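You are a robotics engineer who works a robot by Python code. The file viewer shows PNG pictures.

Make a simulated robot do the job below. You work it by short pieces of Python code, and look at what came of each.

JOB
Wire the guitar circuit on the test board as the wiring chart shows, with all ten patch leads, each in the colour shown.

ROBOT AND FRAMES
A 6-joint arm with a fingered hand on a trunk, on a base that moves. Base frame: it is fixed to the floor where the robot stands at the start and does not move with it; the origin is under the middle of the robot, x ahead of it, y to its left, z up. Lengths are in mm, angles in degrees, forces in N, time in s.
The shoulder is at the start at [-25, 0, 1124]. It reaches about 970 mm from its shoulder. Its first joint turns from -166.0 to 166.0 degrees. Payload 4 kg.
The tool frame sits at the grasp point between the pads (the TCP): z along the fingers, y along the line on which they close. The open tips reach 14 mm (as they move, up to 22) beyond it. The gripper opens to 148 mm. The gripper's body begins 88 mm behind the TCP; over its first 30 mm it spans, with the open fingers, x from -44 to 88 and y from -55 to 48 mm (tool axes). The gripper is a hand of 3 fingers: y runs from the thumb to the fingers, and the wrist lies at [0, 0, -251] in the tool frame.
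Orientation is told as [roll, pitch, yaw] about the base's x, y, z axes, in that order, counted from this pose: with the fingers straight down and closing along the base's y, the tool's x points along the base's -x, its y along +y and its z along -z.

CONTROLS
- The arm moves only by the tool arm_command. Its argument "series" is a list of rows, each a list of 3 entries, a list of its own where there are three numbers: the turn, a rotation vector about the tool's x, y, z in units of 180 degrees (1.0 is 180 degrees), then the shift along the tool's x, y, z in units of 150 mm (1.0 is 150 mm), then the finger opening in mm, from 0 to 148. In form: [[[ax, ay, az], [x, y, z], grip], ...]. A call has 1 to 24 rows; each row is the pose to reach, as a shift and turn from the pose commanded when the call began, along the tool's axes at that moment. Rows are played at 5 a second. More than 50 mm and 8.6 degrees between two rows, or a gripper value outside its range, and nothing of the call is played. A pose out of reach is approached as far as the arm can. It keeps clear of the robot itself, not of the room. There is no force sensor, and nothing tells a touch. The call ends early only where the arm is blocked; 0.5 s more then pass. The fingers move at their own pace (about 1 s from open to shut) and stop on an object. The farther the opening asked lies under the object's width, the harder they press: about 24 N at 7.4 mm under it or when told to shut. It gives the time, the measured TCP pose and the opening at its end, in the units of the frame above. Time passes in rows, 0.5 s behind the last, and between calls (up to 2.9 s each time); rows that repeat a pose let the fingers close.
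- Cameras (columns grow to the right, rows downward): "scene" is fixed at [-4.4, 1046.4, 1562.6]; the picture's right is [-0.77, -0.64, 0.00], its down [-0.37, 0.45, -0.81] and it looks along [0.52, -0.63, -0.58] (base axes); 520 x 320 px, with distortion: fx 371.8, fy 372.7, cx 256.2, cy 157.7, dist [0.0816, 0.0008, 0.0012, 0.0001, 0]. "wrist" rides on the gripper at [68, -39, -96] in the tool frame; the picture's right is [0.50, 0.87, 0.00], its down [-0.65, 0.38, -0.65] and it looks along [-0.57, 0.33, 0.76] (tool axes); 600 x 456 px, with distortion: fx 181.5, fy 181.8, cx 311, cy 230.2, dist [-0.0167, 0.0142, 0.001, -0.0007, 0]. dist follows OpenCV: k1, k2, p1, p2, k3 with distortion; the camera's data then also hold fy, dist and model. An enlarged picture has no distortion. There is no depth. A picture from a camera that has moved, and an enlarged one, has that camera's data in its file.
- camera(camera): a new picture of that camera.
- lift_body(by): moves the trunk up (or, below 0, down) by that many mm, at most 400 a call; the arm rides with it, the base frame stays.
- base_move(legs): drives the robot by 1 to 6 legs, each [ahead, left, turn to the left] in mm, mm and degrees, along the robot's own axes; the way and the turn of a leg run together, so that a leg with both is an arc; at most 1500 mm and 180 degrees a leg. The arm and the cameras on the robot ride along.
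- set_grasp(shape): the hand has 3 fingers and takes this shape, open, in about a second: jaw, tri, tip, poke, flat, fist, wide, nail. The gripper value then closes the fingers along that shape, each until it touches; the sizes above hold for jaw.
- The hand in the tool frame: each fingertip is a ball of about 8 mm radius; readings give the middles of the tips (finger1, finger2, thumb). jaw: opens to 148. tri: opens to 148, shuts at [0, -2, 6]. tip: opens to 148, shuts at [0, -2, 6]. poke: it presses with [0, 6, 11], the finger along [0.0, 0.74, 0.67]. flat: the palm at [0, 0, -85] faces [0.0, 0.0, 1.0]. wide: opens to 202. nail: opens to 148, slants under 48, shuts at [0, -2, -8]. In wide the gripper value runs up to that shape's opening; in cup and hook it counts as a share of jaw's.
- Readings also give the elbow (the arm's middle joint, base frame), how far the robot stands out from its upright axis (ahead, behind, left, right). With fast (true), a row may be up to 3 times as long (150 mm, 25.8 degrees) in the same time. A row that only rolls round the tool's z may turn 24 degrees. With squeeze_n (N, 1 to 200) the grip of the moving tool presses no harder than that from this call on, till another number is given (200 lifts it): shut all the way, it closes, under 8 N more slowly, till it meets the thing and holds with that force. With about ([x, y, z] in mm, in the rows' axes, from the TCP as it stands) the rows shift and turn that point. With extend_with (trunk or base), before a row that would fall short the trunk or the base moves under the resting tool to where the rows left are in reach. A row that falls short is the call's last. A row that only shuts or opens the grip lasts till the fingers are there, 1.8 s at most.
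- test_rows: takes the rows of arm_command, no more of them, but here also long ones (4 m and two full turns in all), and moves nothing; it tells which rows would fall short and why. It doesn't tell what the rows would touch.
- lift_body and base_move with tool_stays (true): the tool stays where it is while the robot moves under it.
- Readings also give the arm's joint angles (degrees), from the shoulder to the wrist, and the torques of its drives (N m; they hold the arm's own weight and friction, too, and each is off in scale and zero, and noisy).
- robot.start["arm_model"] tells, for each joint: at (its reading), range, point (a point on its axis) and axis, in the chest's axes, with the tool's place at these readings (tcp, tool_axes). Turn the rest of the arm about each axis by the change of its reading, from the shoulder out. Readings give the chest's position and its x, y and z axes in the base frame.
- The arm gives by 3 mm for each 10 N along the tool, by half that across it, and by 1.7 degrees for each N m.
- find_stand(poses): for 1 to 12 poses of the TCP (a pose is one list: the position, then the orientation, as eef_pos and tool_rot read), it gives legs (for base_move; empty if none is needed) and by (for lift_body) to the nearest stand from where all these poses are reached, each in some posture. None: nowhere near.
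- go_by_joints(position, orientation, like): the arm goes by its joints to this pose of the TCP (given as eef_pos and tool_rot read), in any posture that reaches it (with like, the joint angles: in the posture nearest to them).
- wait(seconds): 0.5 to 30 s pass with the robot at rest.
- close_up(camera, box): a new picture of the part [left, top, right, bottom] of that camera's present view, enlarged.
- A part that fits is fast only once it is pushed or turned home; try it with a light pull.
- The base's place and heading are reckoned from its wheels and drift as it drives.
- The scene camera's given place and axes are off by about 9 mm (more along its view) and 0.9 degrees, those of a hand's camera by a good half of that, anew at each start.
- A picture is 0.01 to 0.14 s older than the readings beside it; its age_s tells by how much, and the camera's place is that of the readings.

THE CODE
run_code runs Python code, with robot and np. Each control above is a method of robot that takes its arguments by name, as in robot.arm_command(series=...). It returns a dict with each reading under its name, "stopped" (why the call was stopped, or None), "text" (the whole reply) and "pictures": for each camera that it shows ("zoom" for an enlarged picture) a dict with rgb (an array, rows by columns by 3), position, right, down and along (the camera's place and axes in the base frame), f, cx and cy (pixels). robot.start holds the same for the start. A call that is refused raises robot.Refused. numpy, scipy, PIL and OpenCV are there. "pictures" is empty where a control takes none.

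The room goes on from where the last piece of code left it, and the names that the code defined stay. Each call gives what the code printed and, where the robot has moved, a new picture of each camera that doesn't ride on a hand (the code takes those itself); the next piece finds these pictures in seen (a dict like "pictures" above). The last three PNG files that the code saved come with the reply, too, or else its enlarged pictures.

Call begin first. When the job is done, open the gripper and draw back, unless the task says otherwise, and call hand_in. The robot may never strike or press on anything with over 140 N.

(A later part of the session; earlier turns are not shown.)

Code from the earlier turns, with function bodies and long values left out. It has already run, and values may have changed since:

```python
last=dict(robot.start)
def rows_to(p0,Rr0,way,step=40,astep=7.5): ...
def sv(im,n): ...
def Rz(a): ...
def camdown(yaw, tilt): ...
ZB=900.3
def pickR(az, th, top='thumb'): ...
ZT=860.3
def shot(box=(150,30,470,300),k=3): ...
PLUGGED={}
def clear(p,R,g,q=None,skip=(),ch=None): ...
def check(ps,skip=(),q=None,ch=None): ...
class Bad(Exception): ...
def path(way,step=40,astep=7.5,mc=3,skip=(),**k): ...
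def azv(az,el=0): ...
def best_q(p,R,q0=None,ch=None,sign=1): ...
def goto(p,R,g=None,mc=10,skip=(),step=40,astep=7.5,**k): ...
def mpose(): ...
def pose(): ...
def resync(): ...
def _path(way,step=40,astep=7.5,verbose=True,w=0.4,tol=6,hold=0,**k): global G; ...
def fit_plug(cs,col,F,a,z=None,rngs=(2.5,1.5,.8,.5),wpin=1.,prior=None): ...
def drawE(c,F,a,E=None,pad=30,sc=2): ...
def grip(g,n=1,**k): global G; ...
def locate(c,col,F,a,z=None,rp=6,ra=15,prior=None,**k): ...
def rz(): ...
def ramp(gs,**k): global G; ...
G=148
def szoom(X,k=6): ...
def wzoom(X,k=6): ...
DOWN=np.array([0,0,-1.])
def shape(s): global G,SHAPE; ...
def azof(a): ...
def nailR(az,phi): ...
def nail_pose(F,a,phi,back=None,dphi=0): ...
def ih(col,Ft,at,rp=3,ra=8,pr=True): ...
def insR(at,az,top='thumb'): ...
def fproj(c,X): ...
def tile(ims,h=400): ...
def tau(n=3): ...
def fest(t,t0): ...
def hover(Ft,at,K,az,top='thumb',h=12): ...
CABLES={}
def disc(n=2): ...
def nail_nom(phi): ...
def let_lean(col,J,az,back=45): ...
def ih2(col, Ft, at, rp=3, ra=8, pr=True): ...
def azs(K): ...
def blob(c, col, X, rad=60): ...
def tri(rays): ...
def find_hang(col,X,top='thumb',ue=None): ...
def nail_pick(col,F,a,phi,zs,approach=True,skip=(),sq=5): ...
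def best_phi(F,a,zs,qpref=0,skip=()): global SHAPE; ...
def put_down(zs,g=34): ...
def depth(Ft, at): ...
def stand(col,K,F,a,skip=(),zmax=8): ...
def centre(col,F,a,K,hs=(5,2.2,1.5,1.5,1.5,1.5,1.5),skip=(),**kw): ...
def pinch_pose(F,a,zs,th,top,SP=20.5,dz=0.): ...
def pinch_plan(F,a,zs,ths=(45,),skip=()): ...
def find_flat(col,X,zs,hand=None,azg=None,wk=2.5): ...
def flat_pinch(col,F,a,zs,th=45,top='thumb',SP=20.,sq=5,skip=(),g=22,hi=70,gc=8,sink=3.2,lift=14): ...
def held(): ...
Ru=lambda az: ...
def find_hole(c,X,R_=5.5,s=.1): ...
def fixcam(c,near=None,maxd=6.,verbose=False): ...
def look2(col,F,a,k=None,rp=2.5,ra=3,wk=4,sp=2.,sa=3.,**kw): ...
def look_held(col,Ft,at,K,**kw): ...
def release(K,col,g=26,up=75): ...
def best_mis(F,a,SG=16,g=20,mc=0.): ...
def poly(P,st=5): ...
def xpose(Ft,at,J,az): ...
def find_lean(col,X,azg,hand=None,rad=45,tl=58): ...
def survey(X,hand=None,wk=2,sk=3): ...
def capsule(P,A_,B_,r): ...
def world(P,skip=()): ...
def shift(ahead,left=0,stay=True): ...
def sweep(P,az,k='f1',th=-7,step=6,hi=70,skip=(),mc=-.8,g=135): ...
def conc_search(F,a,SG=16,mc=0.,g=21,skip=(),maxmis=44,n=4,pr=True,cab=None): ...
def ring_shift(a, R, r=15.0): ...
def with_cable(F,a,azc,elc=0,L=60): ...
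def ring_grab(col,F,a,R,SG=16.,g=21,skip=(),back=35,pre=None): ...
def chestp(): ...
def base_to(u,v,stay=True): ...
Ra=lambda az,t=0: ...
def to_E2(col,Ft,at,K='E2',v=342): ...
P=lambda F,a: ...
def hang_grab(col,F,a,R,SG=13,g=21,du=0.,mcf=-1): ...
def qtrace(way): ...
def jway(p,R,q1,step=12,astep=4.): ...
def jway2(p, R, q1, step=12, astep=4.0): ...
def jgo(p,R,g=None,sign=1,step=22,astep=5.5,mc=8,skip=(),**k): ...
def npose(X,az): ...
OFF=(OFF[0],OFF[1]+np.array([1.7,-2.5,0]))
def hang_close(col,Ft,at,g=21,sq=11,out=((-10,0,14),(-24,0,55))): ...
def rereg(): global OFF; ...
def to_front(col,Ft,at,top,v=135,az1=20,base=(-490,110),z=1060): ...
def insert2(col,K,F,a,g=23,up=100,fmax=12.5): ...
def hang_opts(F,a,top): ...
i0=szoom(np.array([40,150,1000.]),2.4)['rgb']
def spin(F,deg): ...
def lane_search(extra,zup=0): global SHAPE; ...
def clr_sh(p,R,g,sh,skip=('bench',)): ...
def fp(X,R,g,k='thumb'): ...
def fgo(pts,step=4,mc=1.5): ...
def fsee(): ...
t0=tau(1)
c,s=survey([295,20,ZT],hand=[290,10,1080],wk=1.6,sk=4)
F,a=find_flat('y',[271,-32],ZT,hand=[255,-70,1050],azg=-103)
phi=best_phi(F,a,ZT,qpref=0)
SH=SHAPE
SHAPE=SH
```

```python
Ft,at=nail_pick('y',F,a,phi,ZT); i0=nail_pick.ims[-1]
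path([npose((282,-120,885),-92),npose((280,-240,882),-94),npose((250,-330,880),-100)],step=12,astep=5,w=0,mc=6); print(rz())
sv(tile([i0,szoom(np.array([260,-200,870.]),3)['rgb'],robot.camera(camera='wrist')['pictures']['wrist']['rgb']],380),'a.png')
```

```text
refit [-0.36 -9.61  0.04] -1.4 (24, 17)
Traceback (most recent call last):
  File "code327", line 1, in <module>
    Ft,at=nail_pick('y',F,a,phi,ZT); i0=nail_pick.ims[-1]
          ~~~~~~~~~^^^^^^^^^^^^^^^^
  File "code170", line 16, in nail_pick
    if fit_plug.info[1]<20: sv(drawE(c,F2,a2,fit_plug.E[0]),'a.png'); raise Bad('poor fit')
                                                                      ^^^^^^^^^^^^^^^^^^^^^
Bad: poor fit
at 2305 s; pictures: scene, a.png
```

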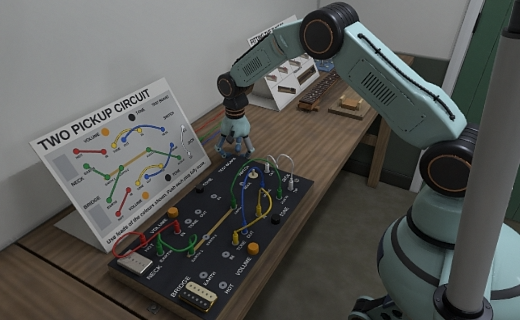

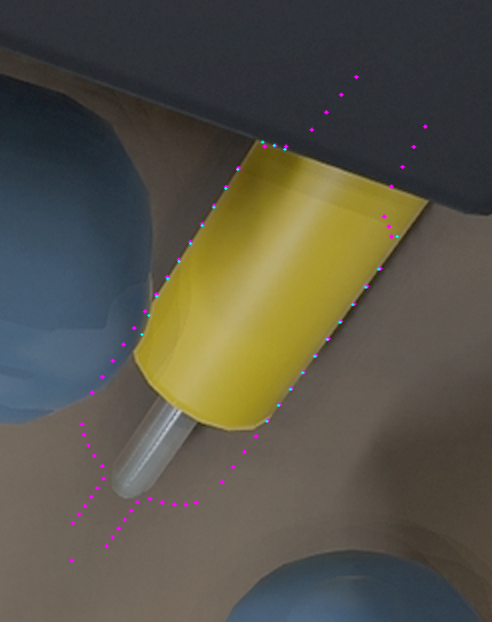

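```python
def nail_down(F,a,phi,sq=5):
    p,R=nail_pose(F,a,phi)
    _path([(p+[0,0,6],R,30)],hold=1,w=0);t0_=last['joint torques']
    for dz in (3,1,-.5,-2,-3):
        _path([(p+[0,0,dz],R)],w=0); t=last['joint torques']; dt=t[1]-t0_[1]+t[3]-t0_[3]
        if dt>3.0: break
    print('  down',dz,round(dt,1)); box=(255,168,365,252); ims=[shot(box,3.6)['rgb']]
    grip(0,1,squeeze_n=sq); ims.append(shot(box,3.6)['rgb'])
    _path([(p+[0,0,22],R)],w=0,step=6,hold=2); print('  held',*rz()); ims.append(shot(box,3.6)['rgb']); nail_pick.ims=ims
    sv(np.hstack(ims),'a.png')
    if last['finger_gap']<10: raise Bad('missed')
    return nail_nom(phi)
c=wzoom(F-a*8,5); F2,a2=fit_plug([c],'y',F+[.7,0,0],a,rngs=(1.5,1,.7)) if False else (F+[.7,0,0],a)
sv(drawE(c,F2,a2,np.zeros((0,2)),pad=200) if False else c['rgb'],'b.png')
print(fproj(c,np.array([F2,F2+13.5*a2]))[0])
Ft,at=nail_down(F2,a2,phi)
```

```text
[[280.92 268.5 ]
 [241.84 327.94]]
  down -3 3.2
  held r [12.6 13.4 16. ] z [ -9.2 -10.8  -8.7] 15.5 2310.3
at 2310 s; pictures: scene, b.png, a.png
```

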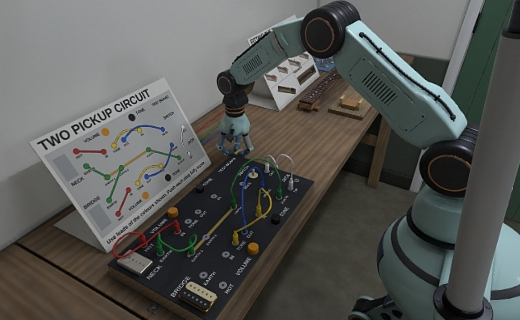

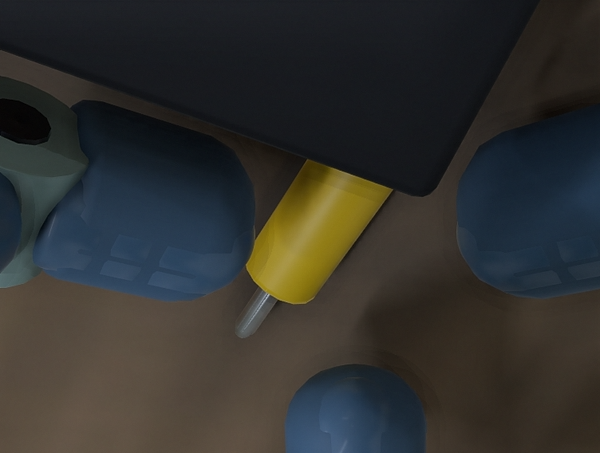

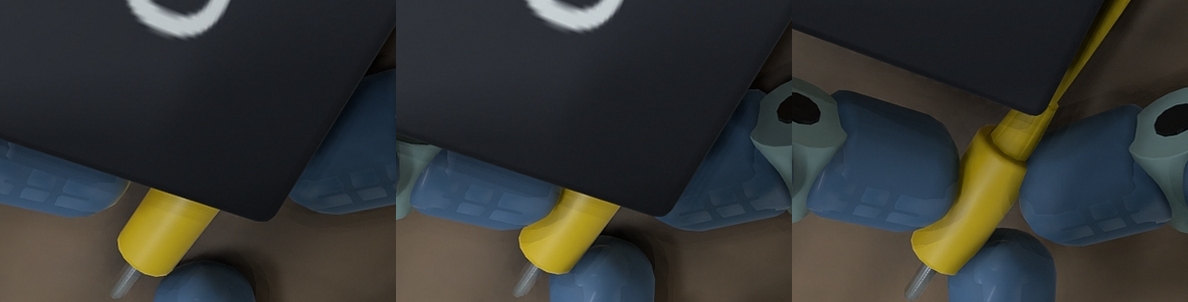

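```python
path([npose((286,-120,885),-92),npose((284,-240,882),-94),npose((255,-325,880),-100)],step=12,astep=5,w=0,mc=6); print(rz())
sv(tile([szoom(np.array([260,-200,870.]),3)['rgb'],robot.camera(camera='wrist')['pictures']['wrist']['rgb']],420),'a.png')
```

```text
at [ 261.86 -311.99  875.5 ] gap 15.4 q [ 32.  59.   0.  50.   5.  64. -25.] clr (15.2, 'bench', 0)
('r', array([12.6, 13.4, 16. ]), 'z', array([ -9.2, -10.8,  -8.7]), 15.4, 2316.2)
at 2316 s; pictures: scene, a.png
```

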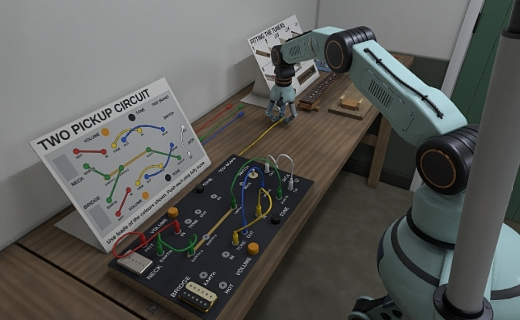

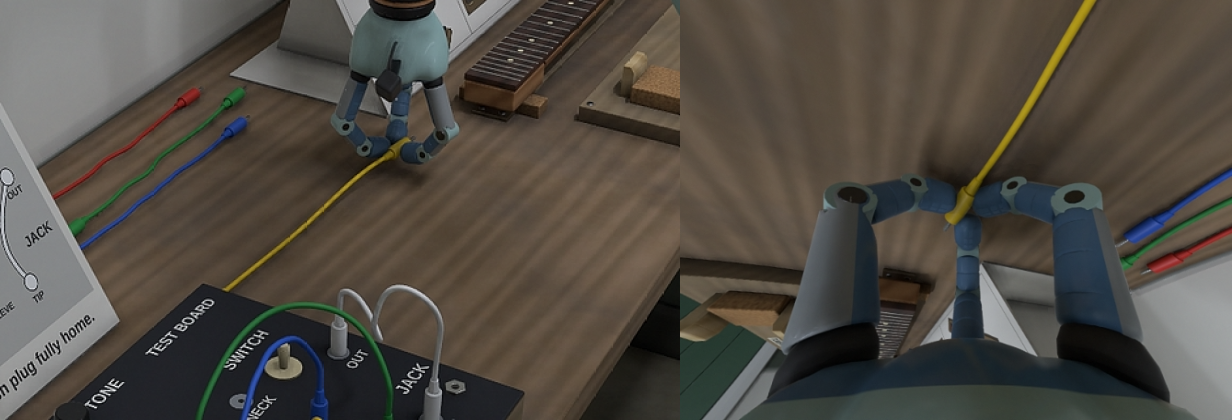

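```python
path([npose((245,-358,872),-100)],step=8,astep=5,w=0,mc=4); put_down(ZT)
F,a=find_flat('y',[278,-52],ZT,hand=[262,-80,1050],azg=85)
def phi_opts(F,a,Xd,azd,zs=ZT):
    global SHAPE
    SH=SHAPE;SHAPE='nail'
    for phi in range(0,360,60):
        p,R=nail_pose(F,a,phi); q=best_q(p,R); Rd=nailR(azd,phi); pd=np.array(Xd,float)-Rd@nail_nom(phi)[0]; qd=best_q(pd,Rd)
        print(phi,None if q is None else q[6].round(),clear(p,R,30,q,('bench',))[:1],'|',None if qd is None else qd[6].round(),[x for x in clear(pd,Rd,32) if x[1]!='board'][:2])
    SHAPE=SH
phi_opts(F,a,(210,270,908),98)
```

```text
at [ 251.86 -344.99  867.5 ] gap 15.4 q [ 35.  63.   0.  44.   5.  66. -28.] clr (7.2, 'bench', 0)
  lies [279.2 -39.5 866.3] 87.0 (65, 59)
0 -9.0 [(24.4, 'board', 3)] | 15.0 [(-2.2, 'vN', 3), (6.3, 'tN', 14)]
60 -69.0 [(-8.0, 'board', 6)] | -45.0 [(13.0, 'cB2', 35), (22.1, 'vN', 13)]
120 -129.0 [(24.4, 'board', 13)] | -105.0 [(-2.2, 'vN', 13), (6.3, 'tN', 24)]
180 171.0 [(-8.0, 'board', 16)] | -165.0 [(22.1, 'vN', 23), (26.4, 'cG3', 6)]
240 111.0 [(24.4, 'board', 23)] | 135.0 [(-2.2, 'vN', 23), (6.3, 'tN', 4)]
300 51.0 [(-8.0, 'board', 26)] | 75.0 [(22.1, 'vN', 3), (26.4, 'cG3', 16)]
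at 2327 s; pictures: scene, a.png
```

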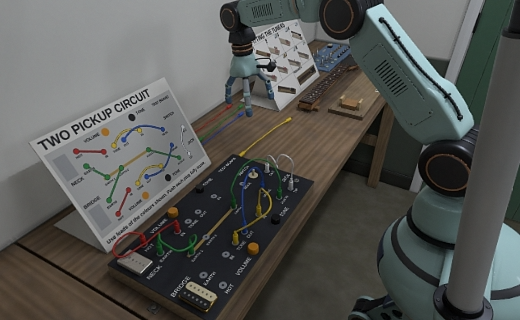

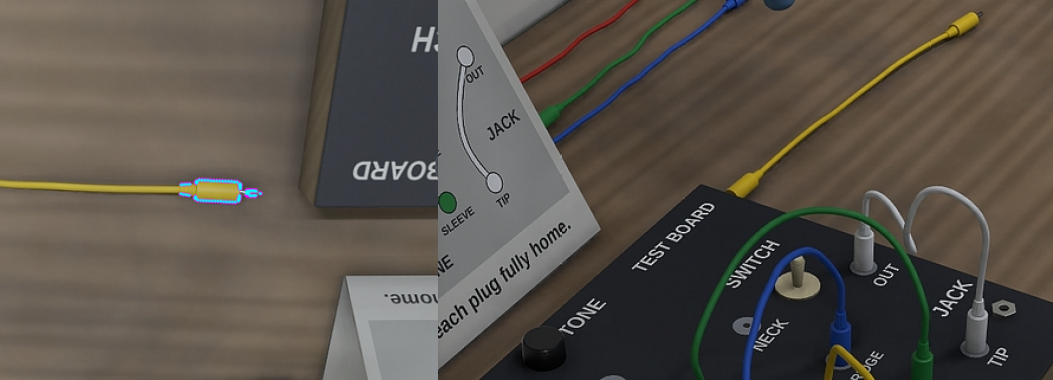

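```python
Ft,at=nail_pick('y',F,a,0,ZT); i0=nail_pick.ims[-1]
for X,az in (((200,266,908),90),((200,266,908),82),((204,266,908),85),((198,262,908),90)):
    p,R=npose(X,az); print(X,az,[x for x in clear(p,R,32) if x[1]!='board'][:3])
way=[npose((276,-30,925),88),npose((255,60,940),92),npose((235,160,945),92),npose((208,225,930),88),npose((202,245,913),86)]
path(way,step=10,astep=5,w=0,mc=2); print(rz())
sv(tile([i0,szoom(np.array([250,-20,890.]),5)['rgb']],380),'a.png')
```

```text
refit [-0.1   0.4  -1.19] 0.1 (64, 56)
  down -3 3.4
  held r [12.3 13.6 17.2] z [-8.8 -8.8 -8.6] 14.2 2340.8
(200, 266, 908) 90 [(6.0, 'vN', 3), (11.7, 'tN', 14), (30.5, 'pE3', 25)]
(200, 266, 908) 82 [(5.8, 'vN', 4), (17.6, 'tN', 14), (36.8, 'pE3', 24)]
(204, 266, 908) 85 [(2.9, 'vN', 3), (11.9, 'tN', 14), (35.4, 'pE3', 25)]
(198, 262, 908) 90 [(8.9, 'vN', 4), (12.2, 'tN', 14), (26.4, 'pE3', 25)]
at [205.51 230.72 908.5 ] gap 13.8 q [-19.  34.   0.  94.  -4.  45.  25.] clr (6.7, 'cG3', 26)
('r', array([12.3, 13.6, 17.2]), 'z', array([-8.8, -8.8, -8.6]), 13.8, 2349.1)
at 2349 s; pictures: scene, a.png
```

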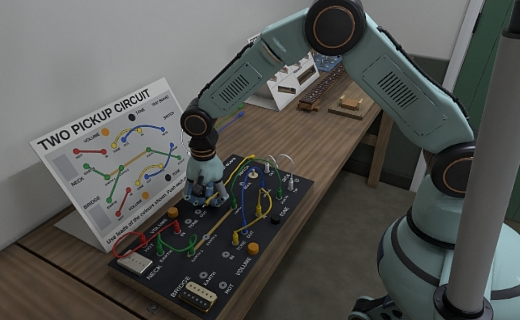

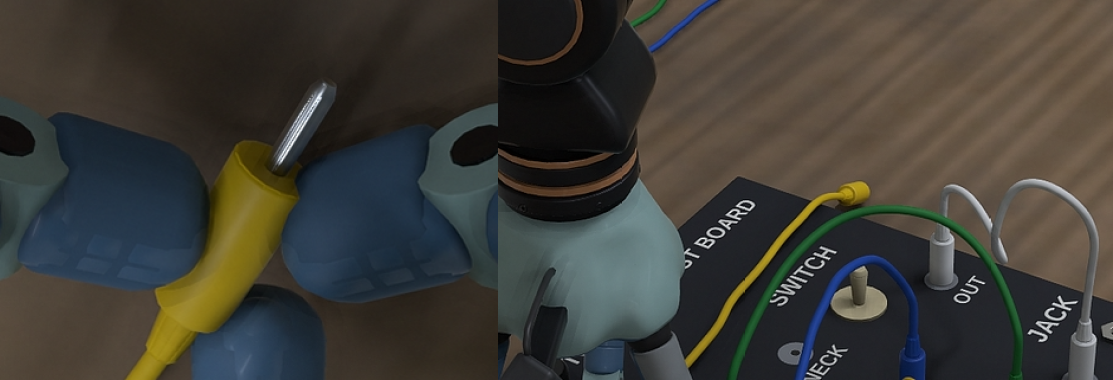

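```python
path([npose((200,262,910),86)],step=4,astep=5,w=0,mc=1,verbose=False,hold=1); i0=szoom(np.array([232,-20,890.]),6)['rgb'][40:280,130:390]
put_down(ZB,g=32); p,R=pose(); path([(p+[15,0,80],R)],verbose=False,w=0,mc=2); i1=szoom(np.array([232,-20,890.]),6)['rgb'][40:280,130:390]
sv(tile([i0,i1],380),'b.png')
F,a=find_lean('y',[232,-30,884],-90,tl=48,hand=[185,-75,1075])
with_cable(F,a,95,3,60); Rs=conc_search(F,a,mc=.8)
```

```text
blob [230. -32. 880.] [1.1, 1.1]
  F [231.8 -43.  869.4] az -80 tilt 51 joint [227. -16. 892.] tip z 0.5 (91, 69)
   0 mis 44 clr 1.1 z [ 0.05 -0.11 -0.99] thumb az -90 [  6.  35.   0.  97.  -8.  37. -90.] [[213, -23, 879], [245, -23, 881], [229, -50, 883]]
   1 mis 44 clr 1.1 z [ 0.05 -0.11 -0.99] thumb az 150 [ 6. 35.  0. 97. -8. 37. 30.] [[245, -23, 881], [229, -50, 883], [213, -23, 879]]
   2 mis 44 clr 1.1 z [ 0.05 -0.11 -0.99] thumb az 30 [  6.  35.   0.  97.  -8.  37. 150.] [[229, -50, 883], [213, -23, 879], [245, -23, 881]]
at 2362 s; pictures: scene, b.png, a.png
```

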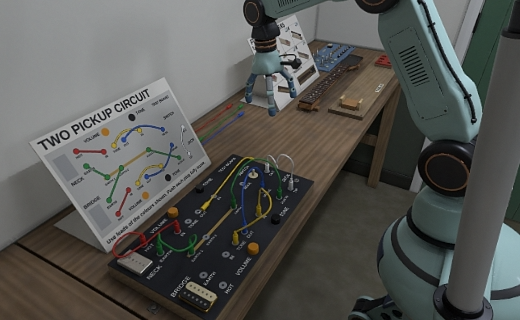

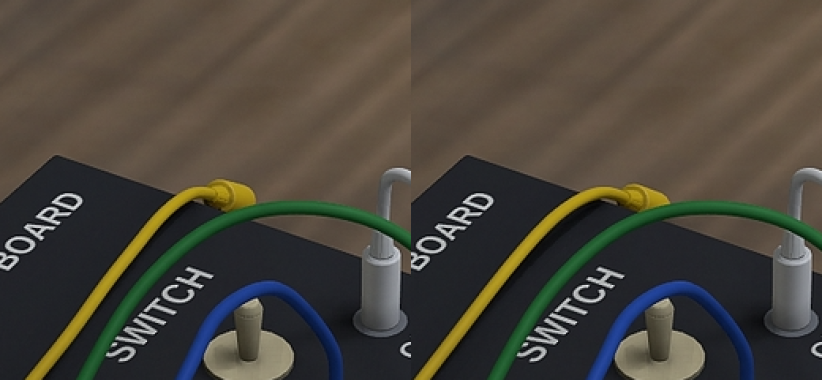

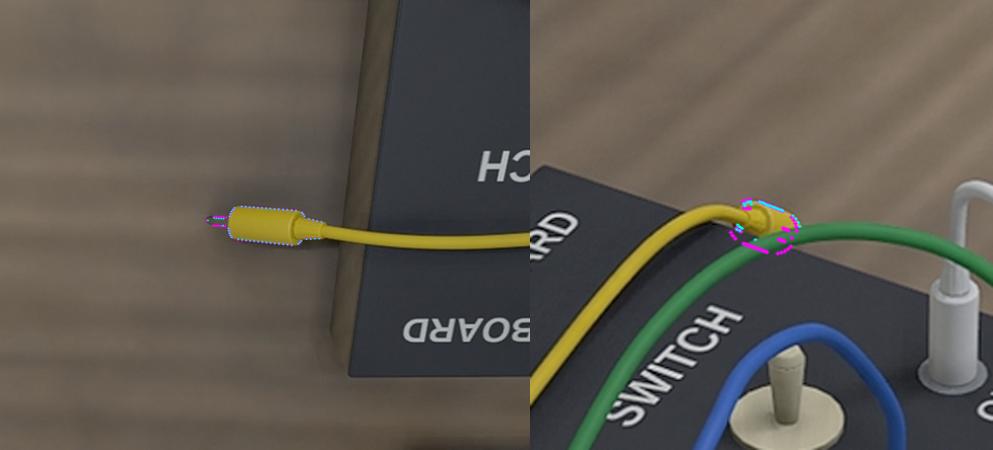

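```python
for t in (10,20,25,30,35):
    R=pickR(azof(a),t,'thumb'); p=F-a*16+ring_shift(a,R)-R[:,2]*6; q=best_q(p,R)
    print(t,round(np.degrees(np.arccos(R[:,2]@a))),None if q is None else q.round(),clear(p,R,21,q)[:3],clear(p-R[:,2]*15,R,21,q)[:2])
sv(let_lean.c['rgb'],'a.png')
```

```text
10 41 [  4.  35.   0.  96. -14.  39. -94.] [(-4.9, 'board', 14), (10.5, 'bench', 0), (11.8, 'ctmp', 11)] [(1.5, 'board', 12), (7.6, 'ctmp', 10)]
20 31 [ -0.  36.   0.  98. -32.  39. -75.] [(-10.9, 'board', 14), (8.3, 'bench', 0), (12.6, 'ctmp', 11)] [(-4.1, 'board', 13), (6.4, 'ctmp', 10)]
25 26 [ -2.  36.   0.  99. -41.  40. -66.] [(-13.0, 'board', 14), (7.3, 'bench', 0), (13.1, 'ctmp', 11)] [(-6.8, 'board', 13), (6.2, 'ctmp', 10)]
30 21 [ -5.  37.   0. 100. -48.  43. -58.] [(-14.5, 'board', 14), (6.4, 'bench', 0), (13.8, 'ctmp', 11)] [(-9.5, 'board', 13), (6.2, 'ctmp', 10)]
35 16 [ -7.  38.   0. 100. -55.  46. -51.] [(-15.7, 'board', 14), (5.6, 'bench', 0), (14.5, 'ctmp', 11)] [(-12.4, 'board', 13), (6.5, 'ctmp', 10)]
at 2362 s; pictures: a.png
```

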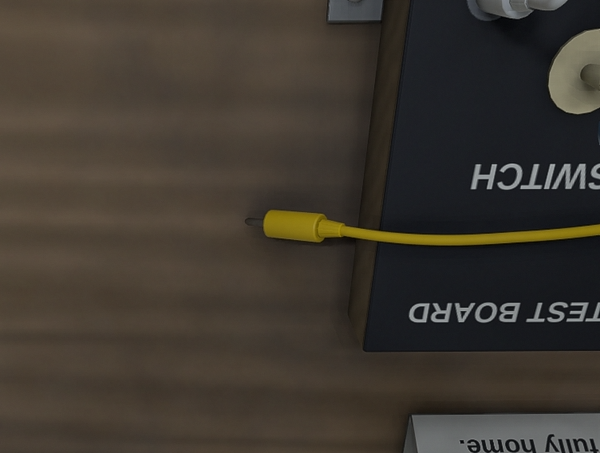

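```python
F0,a0=F.copy(),a.copy()
for J,az in (((260,-16,892),-80),((262,-16,892),-110),((268,-16,892),-100),((272,-18,892),-90),((262,-16,897),-100),((230,-16,897),-80),((230,-24,895),-80)):
    el=-np.degrees(np.arcsin((J[2]-ZT-.8)/49.5)); a_=azv(az,el); F_=np.array(J)+36*a_; with_cable(F_,a_,102,3,60)
    print(J,az,'tilt',round(90+el)); conc_search(F_,a_,mc=.8,n=1)
F,a=F0,a0; with_cable(F,a,95,3,60)
sv(let_lean.s['rgb'],'a.png')
```

```text
(260, -16, 892) -80 tilt 51
   0 mis 36 clr 2.5 z [-0.12 -0.31 -0.94] thumb az -79 [  1.  45.   0.  78. -21.  58. -89.] [[245, -26, 881], [276, -21, 875], [266, -50, 886]]
   1 mis 36 clr 2.5 z [-0.12 -0.31 -0.94] thumb az 160 [  1.  45.   0.  78. -21.  58.  31.] [[276, -21, 875], [266, -50, 886], [245, -26, 881]]
   2 mis 36 clr 2.5 z [-0.12 -0.31 -0.94] thumb az 39 [  1.  45.   0.  78. -21.  58. 151.] [[266, -50, 886], [245, -26, 881], [276, -21, 875]]
(262, -16, 892) -110 tilt 51
   0 mis 24 clr 0.9 z [-0.37 -0.39 -0.84] thumb az -75 [ -2.  57.   0.  58. -23.  83. -91.] [[240, -24, 884], [269, -21, 870], [261, -48, 886]]
   1 mis 24 clr 0.9 z [-0.37 -0.39 -0.84] thumb az 157 [ -2.  57.   0.  58. -23.  83.  29.] [[269, -21, 870], [261, -48, 886], [240, -24, 884]]
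   2 mis 24 clr 0.9 z [-0.37 -0.39 -0.84] thumb az 39 [ -2.  57.   0.  58. -23.  83. 149.] [[261, -48, 886], [240, -24, 884], [269, -21, 870]]
(268, -16, 892) -100 tilt 51
   0 mis 24 clr 1.6 z [-0.26 -0.45 -0.86] thumb az -66 [ -3.  53.   0.  65. -28.  73. -95.] [[248, -28, 883], [276, -20, 870], [273, -48, 886]]
   1 mis 24 clr 1.6 z [-0.26 -0.45 -0.86] thumb az 167 [ -3.  53.   0.  65. -28.  73.  25.] [[276, -20, 870], [273, -48, 886], [248, -28, 883]]
   2 mis 24 clr 1.6 z [-0.26 -0.45 -0.86] thumb az 48 [ -3.  53.   0.  65. -28.  73. 145.] [[273, -48, 886], [248, -28, 883], [276, -20, 870]]
(272, -18, 892) -90 tilt 51
   0 mis 20 clr 1.7 z [-0.08 -0.53 -0.85] thumb az -66 [ -5.  48.   0.  78. -37.  61. -83.] [[254, -31, 879], [284, -22, 871], [279, -49, 888]]
   1 mis 20 clr 1.7 z [-0.08 -0.53 -0.85] thumb az 170 [ -5.  48.   0.  78. -37.  61.  37.] [[284, -22, 871], [279, -49, 888], [254, -31, 879]]
   2 mis 20 clr 1.7 z [-0.08 -0.53 -0.85] thumb az 46 [ -5.  48.   0.  78. -37.  61. 157.] [[279, -49, 888], [254, -31, 879], [284, -22, 871]]
(262, -16, 897) -100 tilt 44
   0 mis 20 clr 1.0 z [-0.31 -0.42 -0.86] thumb az -76 [ -2.  54.   0.  63. -25.  77. -88.] [[243, -23, 885], [272, -20, 873], [264, -47, 889]]
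   1 mis 20 clr 1.0 z [-0.31 -0.42 -0.86] thumb az 158 [ -2.  54.   0.  63. -25.  77.  32.] [[272, -20, 873], [264, -47, 889], [243, -23, 885]]
   2 mis 20 clr 1.0 z [-0.31 -0.42 -0.86] thumb az 38 [ -2.  54.   0.  63. -25.  77. 152.] [[264, -47, 889], [243, -23, 885], [272, -20, 873]]
(230, -16, 897) -80 tilt 44
   0 mis 40 clr 1.7 z [ 0.14 -0.05 -0.99] thumb az -90 [  8.  33.   0. 101.  -1.  30. -98.] [[216, -22, 881], [248, -22, 886], [232, -49, 885]]
   1 mis 40 clr 1.7 z [ 0.14 -0.05 -0.99] thumb az 150 [  8.  33.   0. 101.  -1.  30.  22.] [[248, -22, 886], [232, -49, 885], [216, -22, 881]]
   2 mis 40 clr 1.7 z [ 0.14 -0.05 -0.99] thumb az 30 [  8.  33.   0. 101.  -1.  30. 142.] [[232, -49, 885], [216, -22, 881], [248, -22, 886]]
(230, -24, 895) -80 tilt 47
   0 mis 32 clr 3.4 z [ 0.02 -0.26 -0.97] thumb az -90 [  3.  36.   0.  95. -22.  41. -77.] [[216, -30, 879], [248, -30, 880], [232, -57, 887]]
   1 mis 32 clr 3.4 z [ 0.02 -0.26 -0.97] thumb az 151 [  3.  36.   0.  95. -22.  41.  43.] [[248, -30, 880], [232, -57, 887], [216, -30, 879]]
at 2362 s; pictures: a.png
```

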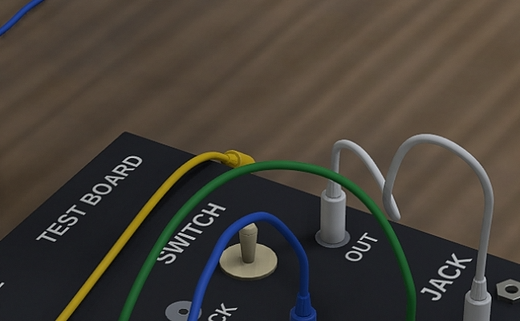

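```python
CABLES.pop('tmp',None)
def side_push(u0,u1,v=12,z=ZB+10.5,az=180):
    R=pickR(az,0,'thumb'); P=lambda u,zz:np.array([u,v,zz])+[0,0,6]
    print(clear(P(u0,z),R,5)[:4],clear(P(u0,z+60),R,5)[:2])
    goto(P(u0+5,z+110),R,5,mc=3,verbose=False); path([(P(u0,z+25),R)],step=12,hold=1,w=.6,mc=0,verbose=False); path([(P(u0,z),R)],step=5,w=0,mc=0,verbose=False)
    ims=[]
    for u in np.linspace(u0,u1,4)[1:]:
        path([(P(u,z),R)],step=3,w=0,mc=0,hold=1,verbose=False); ims.append(wzoom(np.array([u+15,-15,890.]),2.2)['rgb'])
    path([(P(u1-8,z+3),R),(P(u1-12,z+40),R),(P(u1-12,z+120),R)],step=8,w=0,mc=0,verbose=False); sv(tile(ims,330),'b.png')
side_push(203,247)
F,a=find_lean('y',[258,-30,882],-100,tl=48,hand=[195,-75,1075])
with_cable(F,a,105,8,60); Rs=conc_search(F,a,mc=.8)
```

```text
[(2.0, 'board', 0), (10.6, 'cW', 26), (15.0, 'pSWO', 26), (31.8, 'cG3', 35)] [(43.4, 'cW', 23), (50.2, 'pSWO', 21)]
  blob [250. -32. 883.] [2.6, 2.6]
  F [242.1 -37.5 870. ] az -143 tilt 39 joint [260. -24. 898.] tip z -0.8 (105, 82)
   0 mis 8 clr 1.9 z [-0.49 -0.26 -0.83] thumb az -86 [  1.  62.   0.  46. -16.  94. -89.] [[236, -21, 888], [263, -24, 872], [251, -49, 887]]
   1 mis 8 clr 1.9 z [-0.49 -0.26 -0.83] thumb az 145 [  1.  62.   0.  46. -16.  94.  31.] [[263, -24, 872], [251, -49, 887], [236, -21, 888]]
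   2 mis 8 clr 1.9 z [-0.49 -0.26 -0.83] thumb az 31 [  1.  62.   0.  46. -16.  94. 151.] [[251, -49, 887], [236, -21, 888], [263, -24, 872]]
   3 mis 8 clr 1.6 z [-0.53 -0.25 -0.81] thumb az -86 [  1.  66.   0.  40. -16.  99. -90.] [[236, -21, 889], [263, -24, 872], [252, -49, 887]]
   4 mis 8 clr 1.6 z [-0.53 -0.25 -0.81] thumb az 144 [  1.  66.   0.  40. -16.  99.  30.] [[263, -24, 872], [252, -49, 887], [236, -21, 889]]
   5 mis 8 clr 1.6 z [-0.53 -0.25 -0.81] thumb az 31 [  1.  66.   0.  40. -16.  99. 150.] [[252, -49, 887], [236, -21, 889], [263, -24, 872]]
at 2379 s; pictures: scene, b.png, a.png
```

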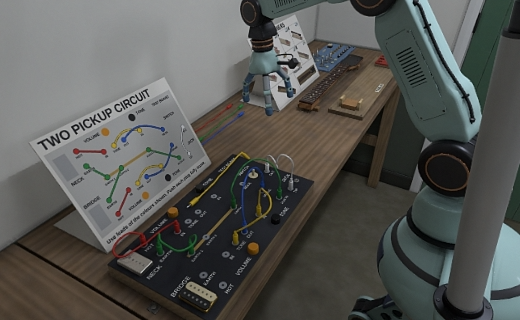

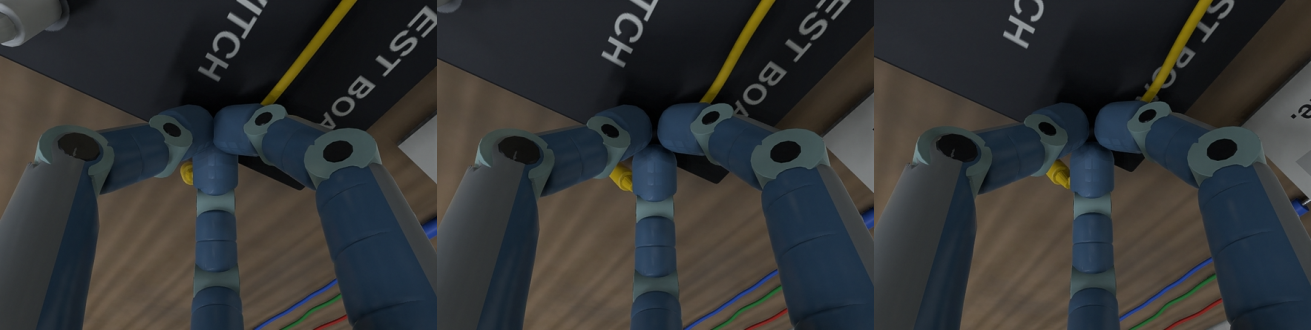

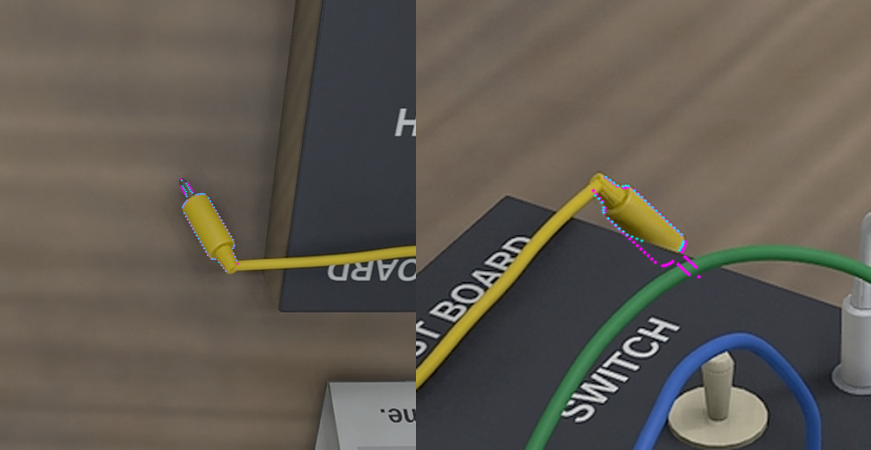

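```python
def grab_lean(col,F,a,R,SG=16.):
    Ft,at=ring_grab(col,F,a,R,SG=SG)
    p,R=pose(); path([(p-R[:,2]*12+[0,-3,6],R),(p+[3,-5,45],R)],step=6,w=0,mc=-4,verbose=False)
    grip(6,3,squeeze_n=12); Ft,at=ih2(col,Ft,at,ra=6); print(depth(Ft,at),*rz()); i0=drawE(ih.c,Ft,at,fit_plug.E[0],pad=200)
    sv(tile([i0,szoom(np.array([240,80,900.]),3)['rgb']],400),'b.png'); return Ft,at
Ft,at=grab_lean('y',F,a,Rs[2],SG=16.5)
```

```text
refit [-0.1  1.7 -0.1] [ 0. -0. -0.] (51, 45)
  contact 1.3
   [-0.3  2.6 24.3] [0.15 0.12 0.98] ang 10.7 s [-17.1 -21.  -21.2] d [14.3  9.  14.4] (38, 13) gap 13.0
   in [5.5, 3.7, 9.4] r [11.9 11.9 13.8] z [4.9 4.1 4.6] 13.0 2394.4
   [-0.3  1.6 21.3] [0.04 0.14 0.99] ang 8.3 s [-16.3 -16.5 -17.8] d [12.4 10.5 12.4] (26, 14) gap 13.5
[6.5, 4.1, 6.9] r [11.1 10.9 13.1] z [3.9 4.3 5.3] 13.5 2397.2
at 2397 s; pictures: scene, a.png, b.png
```

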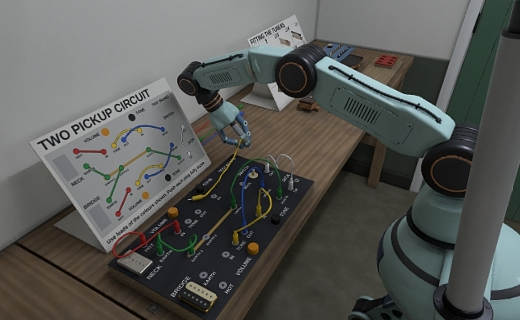

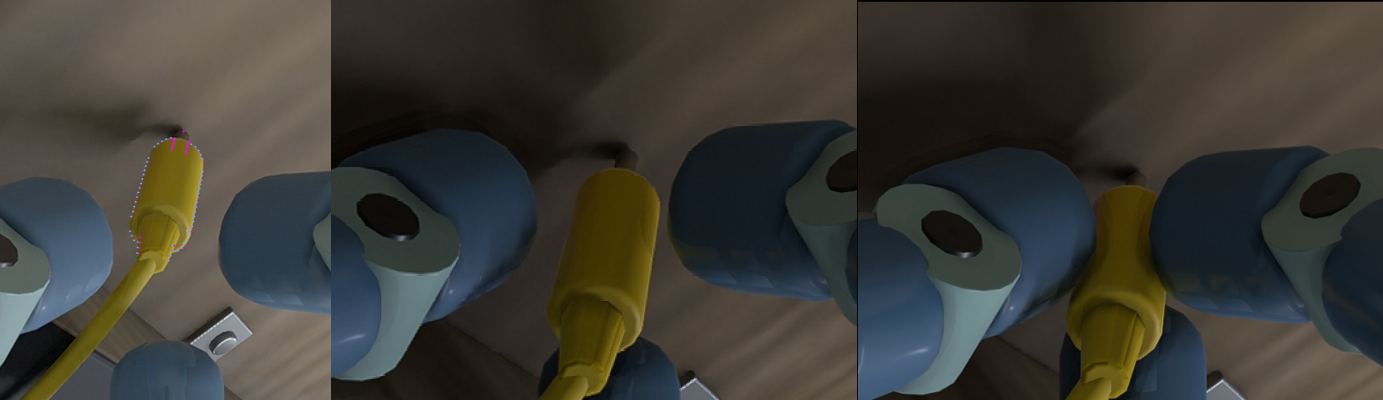

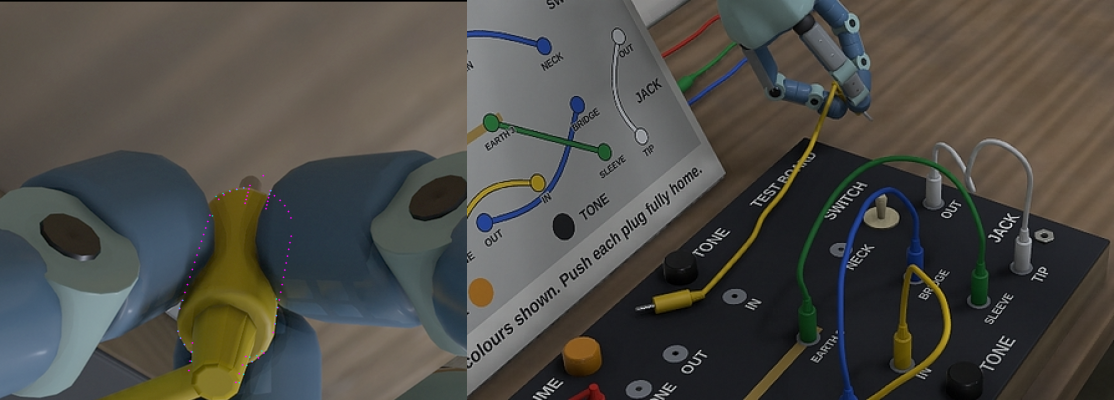

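```python
Ft,at=to_front('y',Ft,at,'f1',v=342,az1=-45,base=(-480,150),z=1070)
for az in (-60,-49,-35,-20):
    ph,Rh=hover(Ft,at,'E2',az,'f1',h=12); print(az,best_q(ph,Rh).round(),clear(ph,Rh,8)[:2],clear(ph-[0,0,19],Rh,26)[:3])
ph,Rh=hover(Ft,at,'E2',-49,'f1',h=12)
for v in (342,350):
  for z in (1005,1025):
    way=[(np.array([-65,v,1035.]),insR(at,-45,'f1')),(np.array([20,v,z*1.]),insR(at,-45,'f1')),(np.array([90,v-3,z-10.]),Rh),(ph+[0,0,30],Rh),(ph,Rh)]
    print(v,z,check(rows_to(*pose(),[(w[0],w[1],G) for w in way],10,5))[1])
```

```text
base None [-36.4, 374.6, 9.1] chest [-478.  152. 1128.] tcp [ 129.  -65. 1190.]
at [ -75.81  342.32 1070.38] gap 12.7 q [-25.   3.   0. 115.   6.  52. 126.] clr (101.1, 'cY2', 0)
   [-0.7  0.1 21.4] [0.03 0.07 1.  ] ang 4.2 s [-15.2 -16.8 -16.9] d [11.7 10.7 12.1] (26, 15) gap 12.7
[7.2, 4.0, 5.9] r [10.3 10.9 13.1] z [5.5 4.3 5.3] 12.7 2422.5
-60 [-16.  39.   0.  77.   2.  55. 134.] [(30.4, 'pE1', 22), (31.6, 'board', 0)] [(12.1, 'board', 0), (19.8, 'pE1', 23), (20.9, 'pBVT', 15)]
-49 [-16.  39.   0.  76.   2.  56. 123.] [(27.6, 'pE1', 23), (31.0, 'cG1', 23)] [(12.1, 'board', 0), (14.3, 'pE1', 24), (18.2, 'cG1', 23)]
-35 [-16.  40.   0.  75.   2.  58. 109.] [(25.4, 'pE1', 23), (28.6, 'cG1', 23)] [(9.3, 'pE1', 24), (12.1, 'board', 0), (12.7, 'cG1', 24)]
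-20 [-16.  41.   0.  73.   2.  60.  94.] [(25.2, 'pE1', 23), (27.7, 'cG1', 24)] [(9.1, 'pE1', 24), (11.7, 'cG1', 24), (12.1, 'board', 0)]
342 1005 (28.2, 'pE1', 23)
342 1025 (28.2, 'pE1', 23)
350 1005 (28.2, 'pE1', 23)
350 1025 (28.2, 'pE1', 23)
at 2425 s; pictures: scene, a.png
```

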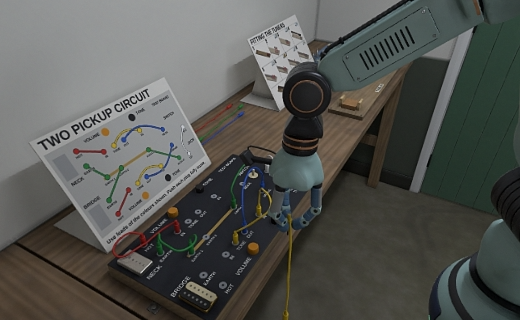

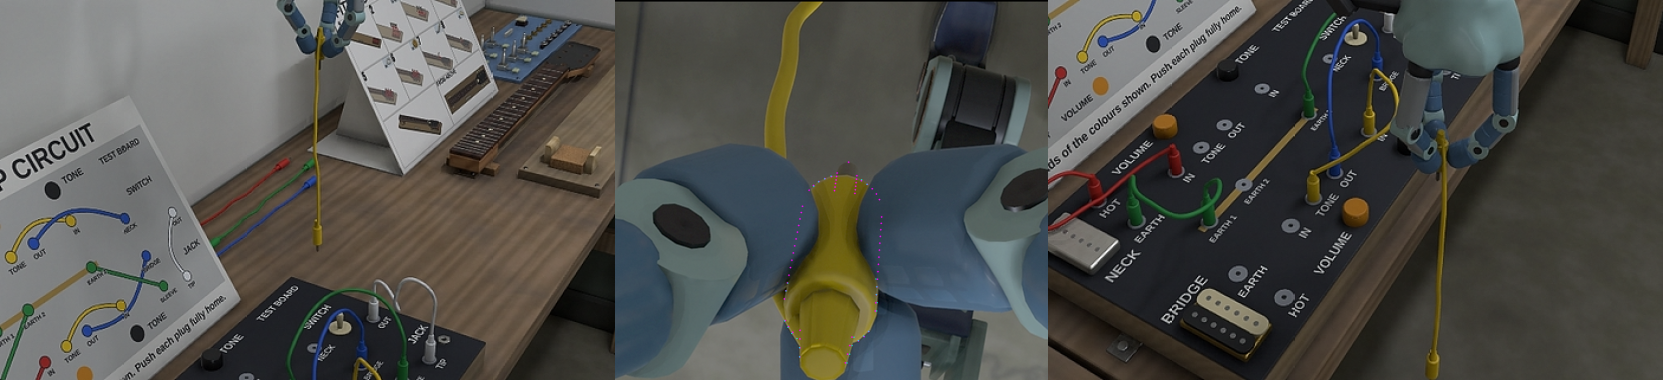

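```python
def into_E2(col,Ft,at,top='f1',v=346,az=-49):
    ph,Rh=hover(Ft,at,'E2',az,top,h=12)
    way=[(np.array([-65,v,1025.]),insR(at,-45,top)),(np.array([20,v,1000.]),insR(at,-45,top)),(np.array([90,v-4,988.]),Rh),(ph+[0,0,25],Rh),(ph,Rh)]
    path(way,step=13,hold=2,w=.6,mc=2)
    F,a=look_held(col,Ft,at,'E2'); i0=szoom(np.array([40,335,880.]),2.6)['rgb']
    sv(tile([i0,drawE(look2.c,F,a,look2.E[0],pad=70),drawE(look2.s,F,a,look2.E[1],pad=40)],400),'b.png'); return F,a
F,a=into_E2('y',Ft,at)
F,a=stand('y','E2',F,a,skip=('cables',),zmax=8)
```

```text
at [140.97 325.66 947.29] gap 12.7 q [-16.  39.   0.  76.   2.  56. 123.] clr (28.2, 'pE1', 23)
  tip [-0.2 -0.5 14.1] axis [-0.03  0.01 -1.  ] (69, 45) [26, 43] fix [-2.9 -1.1]
  tip [-0.4  0.4  5. ] axis [ 0.   -0.01 -1.  ] (70, 42) [28, 42] fix [-2.9 -0.2]
  tip [ 0.  -0.3  2.1] axis [ 0. -0. -1.] (67, 39) [28, 39] fix [-0.7 -0.2]
  push  0:-0.1 3:1.3 5:3.4 8:2.9 10:4.0
  tip [-0.1  0.4 -6.9] axis [-0. -0. -1.] (66, 43) [26, 40] fix [-3.1 -0. ]
at 2438 s; pictures: scene, b.png, a.png
```

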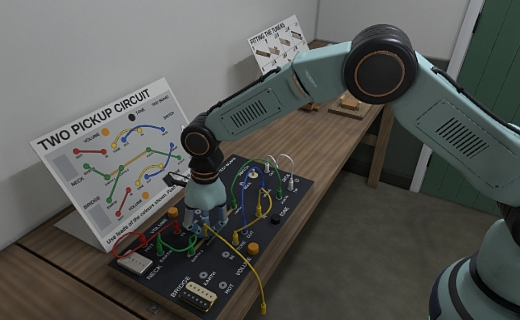

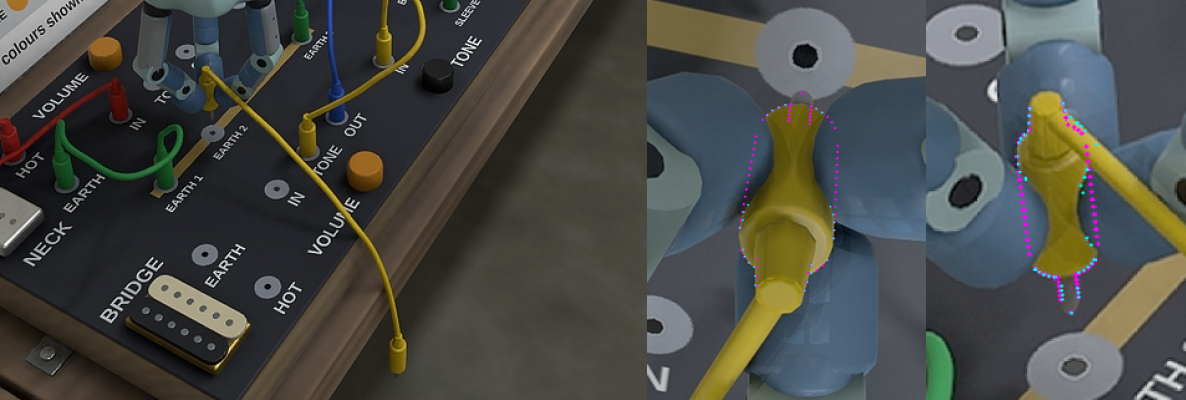

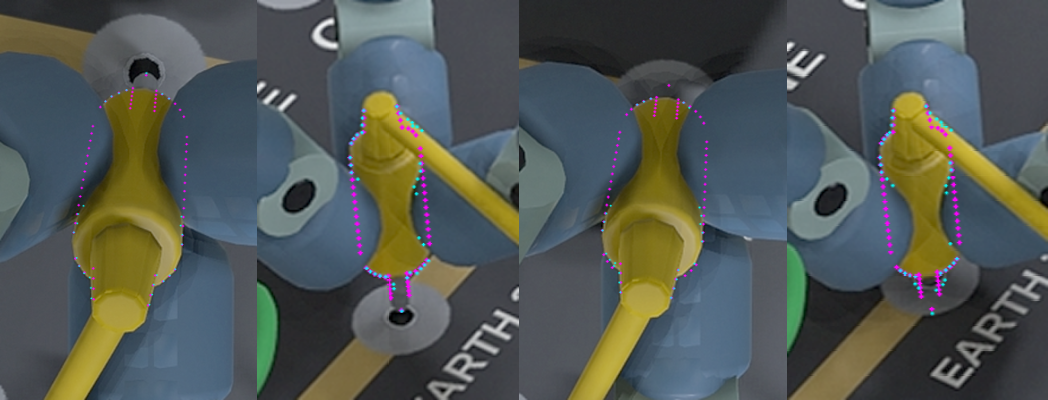

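```python
def leave_standing(K,col):
    ramp(list(np.linspace(13,26,8)),squeeze_n=5); p,R=pose()
    _path([(p+[0,0,15],R)],step=8,w=0,tol=10); _path([(p+[0,0,110],R)],step=12,w=0,tol=10); PLUGGED[K]=col
leave_standing('E2','y')
goto(np.array([-45,340,1060.]),pickR(180,-8,'thumb'),30,verbose=False,mc=3)
base_to(-545,250)
F,a=find_hang('y',[-32,345,785],top='thumb'); hang_opts(F,a,'thumb')
```

```text
base None [-116.7, 457.4, 9.1] chest [-544.  249. 1128.] tcp [ -45.  341. 1061.]
  scene ray [-32. 351. 771.] 5.6
  tri [-25.7 344.5 759.4] [2.8, 2.8]
  F [-23.09 345.89 760.04] az -44 tilt 35 (67, 33) [49, 18]
-15 0 [-14.  41.   0. 116. -84.   5.  97.] True [(-9.0, 'bench', 7)] [(-2.1, 'bench', 5)] 26
-15 -12 [-20.  43.   0. 113. -73.  19.  88.] True [(-14.2, 'bench', 16)] [(-2.6, 'bench', 6)] 16
-15 -20 [-24.  45.   0. 110. -70.  29.  87.] True [(-14.1, 'bench', 16)] [(-2.5, 'bench', 6)] 11
-20 0 [ -15.   41.    0.  120. -141.   10.  153.] True [(-7.9, 'bench', 6)] [(5.0, 'bench', 3)] 25
-20 -12 [-21.  43.   0. 117. -97.  20. 112.] True [(-9.8, 'bench', 16)] [(5.3, 'bench', 3)] 14
-20 -20 [-25.  45.   0. 114. -86.  29. 103.] True [(-9.7, 'bench', 16)] [(5.4, 'bench', 13)] 7
-25 0 [ -15.   41.    0.  123. -154.   18.  167.] True [(-5.0, 'bench', 6)] [(10.5, 'bench', 2)] 24
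-25 -12 [ -22.   43.    0.  120. -116.   24.  132.] True [(-5.3, 'bench', 16)] [(10.7, 'bench', 11)] 13
-25 -20 [ -26.   45.    0.  117. -101.   31.  118.] True [(-5.7, 'bench', 15)] [(10.8, 'bench', 11)] 6
-30 0 None True [(-0.8, 'bench', 6)] [(15.3, 'bench', 1)] 24
-30 -12 [ -23.   44.    0.  123. -129.   30.  145.] True [(-0.9, 'bench', 15)] [(15.2, 'bench', 11)] 14
-30 -20 [ -26.   46.    0.  120. -114.   35.  131.] True [(-2.2, 'bench', 15)] [(15.3, 'bench', 11)] 8
at 2451 s; pictures: scene, a.png
```

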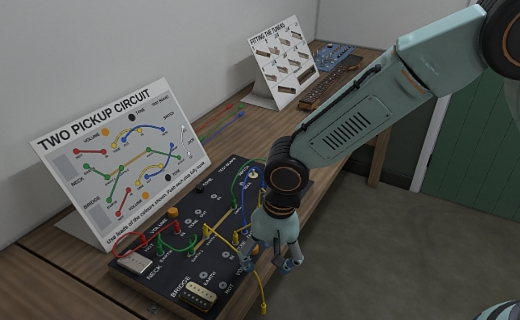

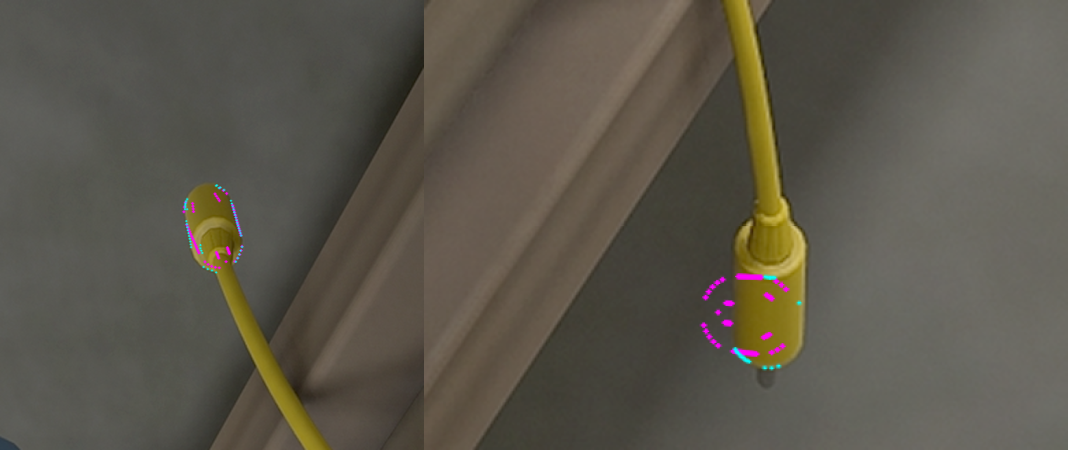

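```python
def rereg(at_=(110,230,1125.)):
    global OFF
    if SHAPE!='jaw': shape('jaw')
    goto(np.array(at_),camdown(0,8),135,hold=2,verbose=False,w=.8)
    for it in range(3):
        e=disc(); Q=Rz(e[5]); pm=mpose()[0]; print('  disc',e.round(2))
        if np.hypot(e[0],e[1])<.7 and abs(e[5])<.15: break
        OFF=(Q@OFF[0],Q@(OFF[1]-pm)+pm+[e[0],e[1],0]); resync()
def find_hang(col,X,top='thumb',ue=None):
    X=np.array(X,float); s=szoom(X,4); o,d,w=blob(s,col,X,70); X=o+d*((X[0] if ue is None else ue)-o[0])/d[0]; print('  scene ray',X.round(),round(w,1))
    goto(np.array([X[0]-5,X[1],max(X[2]+95,955)]),pickR(180,-8,top),60,hold=2,verbose=False)
    c=wzoom(X,2.5); X,res=tri([(o,d),blob(c,col,X,60)]); print('  tri',X.round(1),res)
    c=wzoom(X,4); s=fixcam(szoom(X+[25,0,35],5),X); best=None
    for dz in (-6,4,14):
        F,a=locate([c,s],col,X+[-.25*dz,.35*dz,dz-13],DOWN,rp=4,ra=5,prior=lambda F_,a_:list(a_[:2]/.12))
        if best is None or fit_plug.info[1]>best[0]: best=(fit_plug.info[1],F,a,fit_plug.E,fit_plug.info)
    _,F,a,E,info=best; print('  F',F,'az',round(azof(a)),'tilt',round(np.degrees(np.arccos(-a[2]))),info)
    sv(tile([drawE(c,F,a,E[0],pad=130),drawE(s,F,a,E[1],pad=100)],400),'a.png'); let_lean.c=c; let_lean.s=s
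    return F,a
p,R=pose(); path([(p+[-10,0,130],R)],w=0,verbose=False)
rereg((60,300,1125.)); goto(np.array([-45,340,1075.]),pickR(180,-8,'thumb'),40,verbose=False)
F,a=find_hang('y',[-32,350,780],top='thumb'); hang_opts(F,a,'thumb')
```

```text
disc [-1.45 -0.72 -0.32  0.06 -0.01  0.14 11.  ]
  disc [-0.17 -0.15 -0.32  0.09 -0.04  0.01 12.  ]
  scene ray [-32. 350. 770.] 5.5
  tri [-26.7 342.5 756.7] [1.1, 1.1]
  F [-31.29 348.99 763.52] az 91 tilt 0 (94, 64)
-15 0 [-14.  40.   0. 117. -81.   5.  93.] True [(-11.3, 'bench', 6)] [(1.2, 'bench', 5)] 15
-15 -12 [-20.  42.   0. 114. -72.  20.  87.] True [(-11.5, 'bench', 16)] [(0.2, 'bench', 6)] 19
-15 -20 [-24.  44.   0. 111. -70.  29.  86.] True [(-11.8, 'bench', 16)] [(-0.1, 'bench', 6)] 25
-20 0 [ -15.   40.    0.  121. -139.   10.  152.] True [(-6.7, 'bench', 6)] [(8.5, 'bench', 3)] 20
-20 -12 [-21.  42.   0. 118. -96.  20. 111.] True [(-6.9, 'bench', 15)] [(8.3, 'bench', 3)] 23
-20 -20 [-25.  44.   0. 115. -86.  29. 102.] True [(-7.3, 'bench', 15)] [(7.9, 'bench', 3)] 28
-25 0 [ -15.   40.    0.  124. -154.   18.  167.] True [(-1.9, 'bench', 6)] [(14.1, 'bench', 1)] 25
-25 -12 [ -22.   42.    0.  121. -115.   24.  131.] True [(-3.1, 'bench', 15)] [(13.9, 'bench', 10)] 28
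-25 -20 [ -26.   44.    0.  118. -101.   31.  118.] True [(-3.5, 'bench', 15)] [(13.5, 'bench', 10)] 32
-30 0 None True [(2.8, 'bench', 5)] [(18.7, 'bench', 0)] 30
-30 -12 [ -22.   43.    0.  124. -128.   30.  145.] True [(0.9, 'bench', 15)] [(18.1, 'bench', 10)] 32
-30 -20 [ -26.   45.    0.  121. -113.   35.  131.] True [(0.4, 'bench', 15)] [(17.5, 'bench', 10)] 36
at 2458 s; pictures: scene, a.png
```

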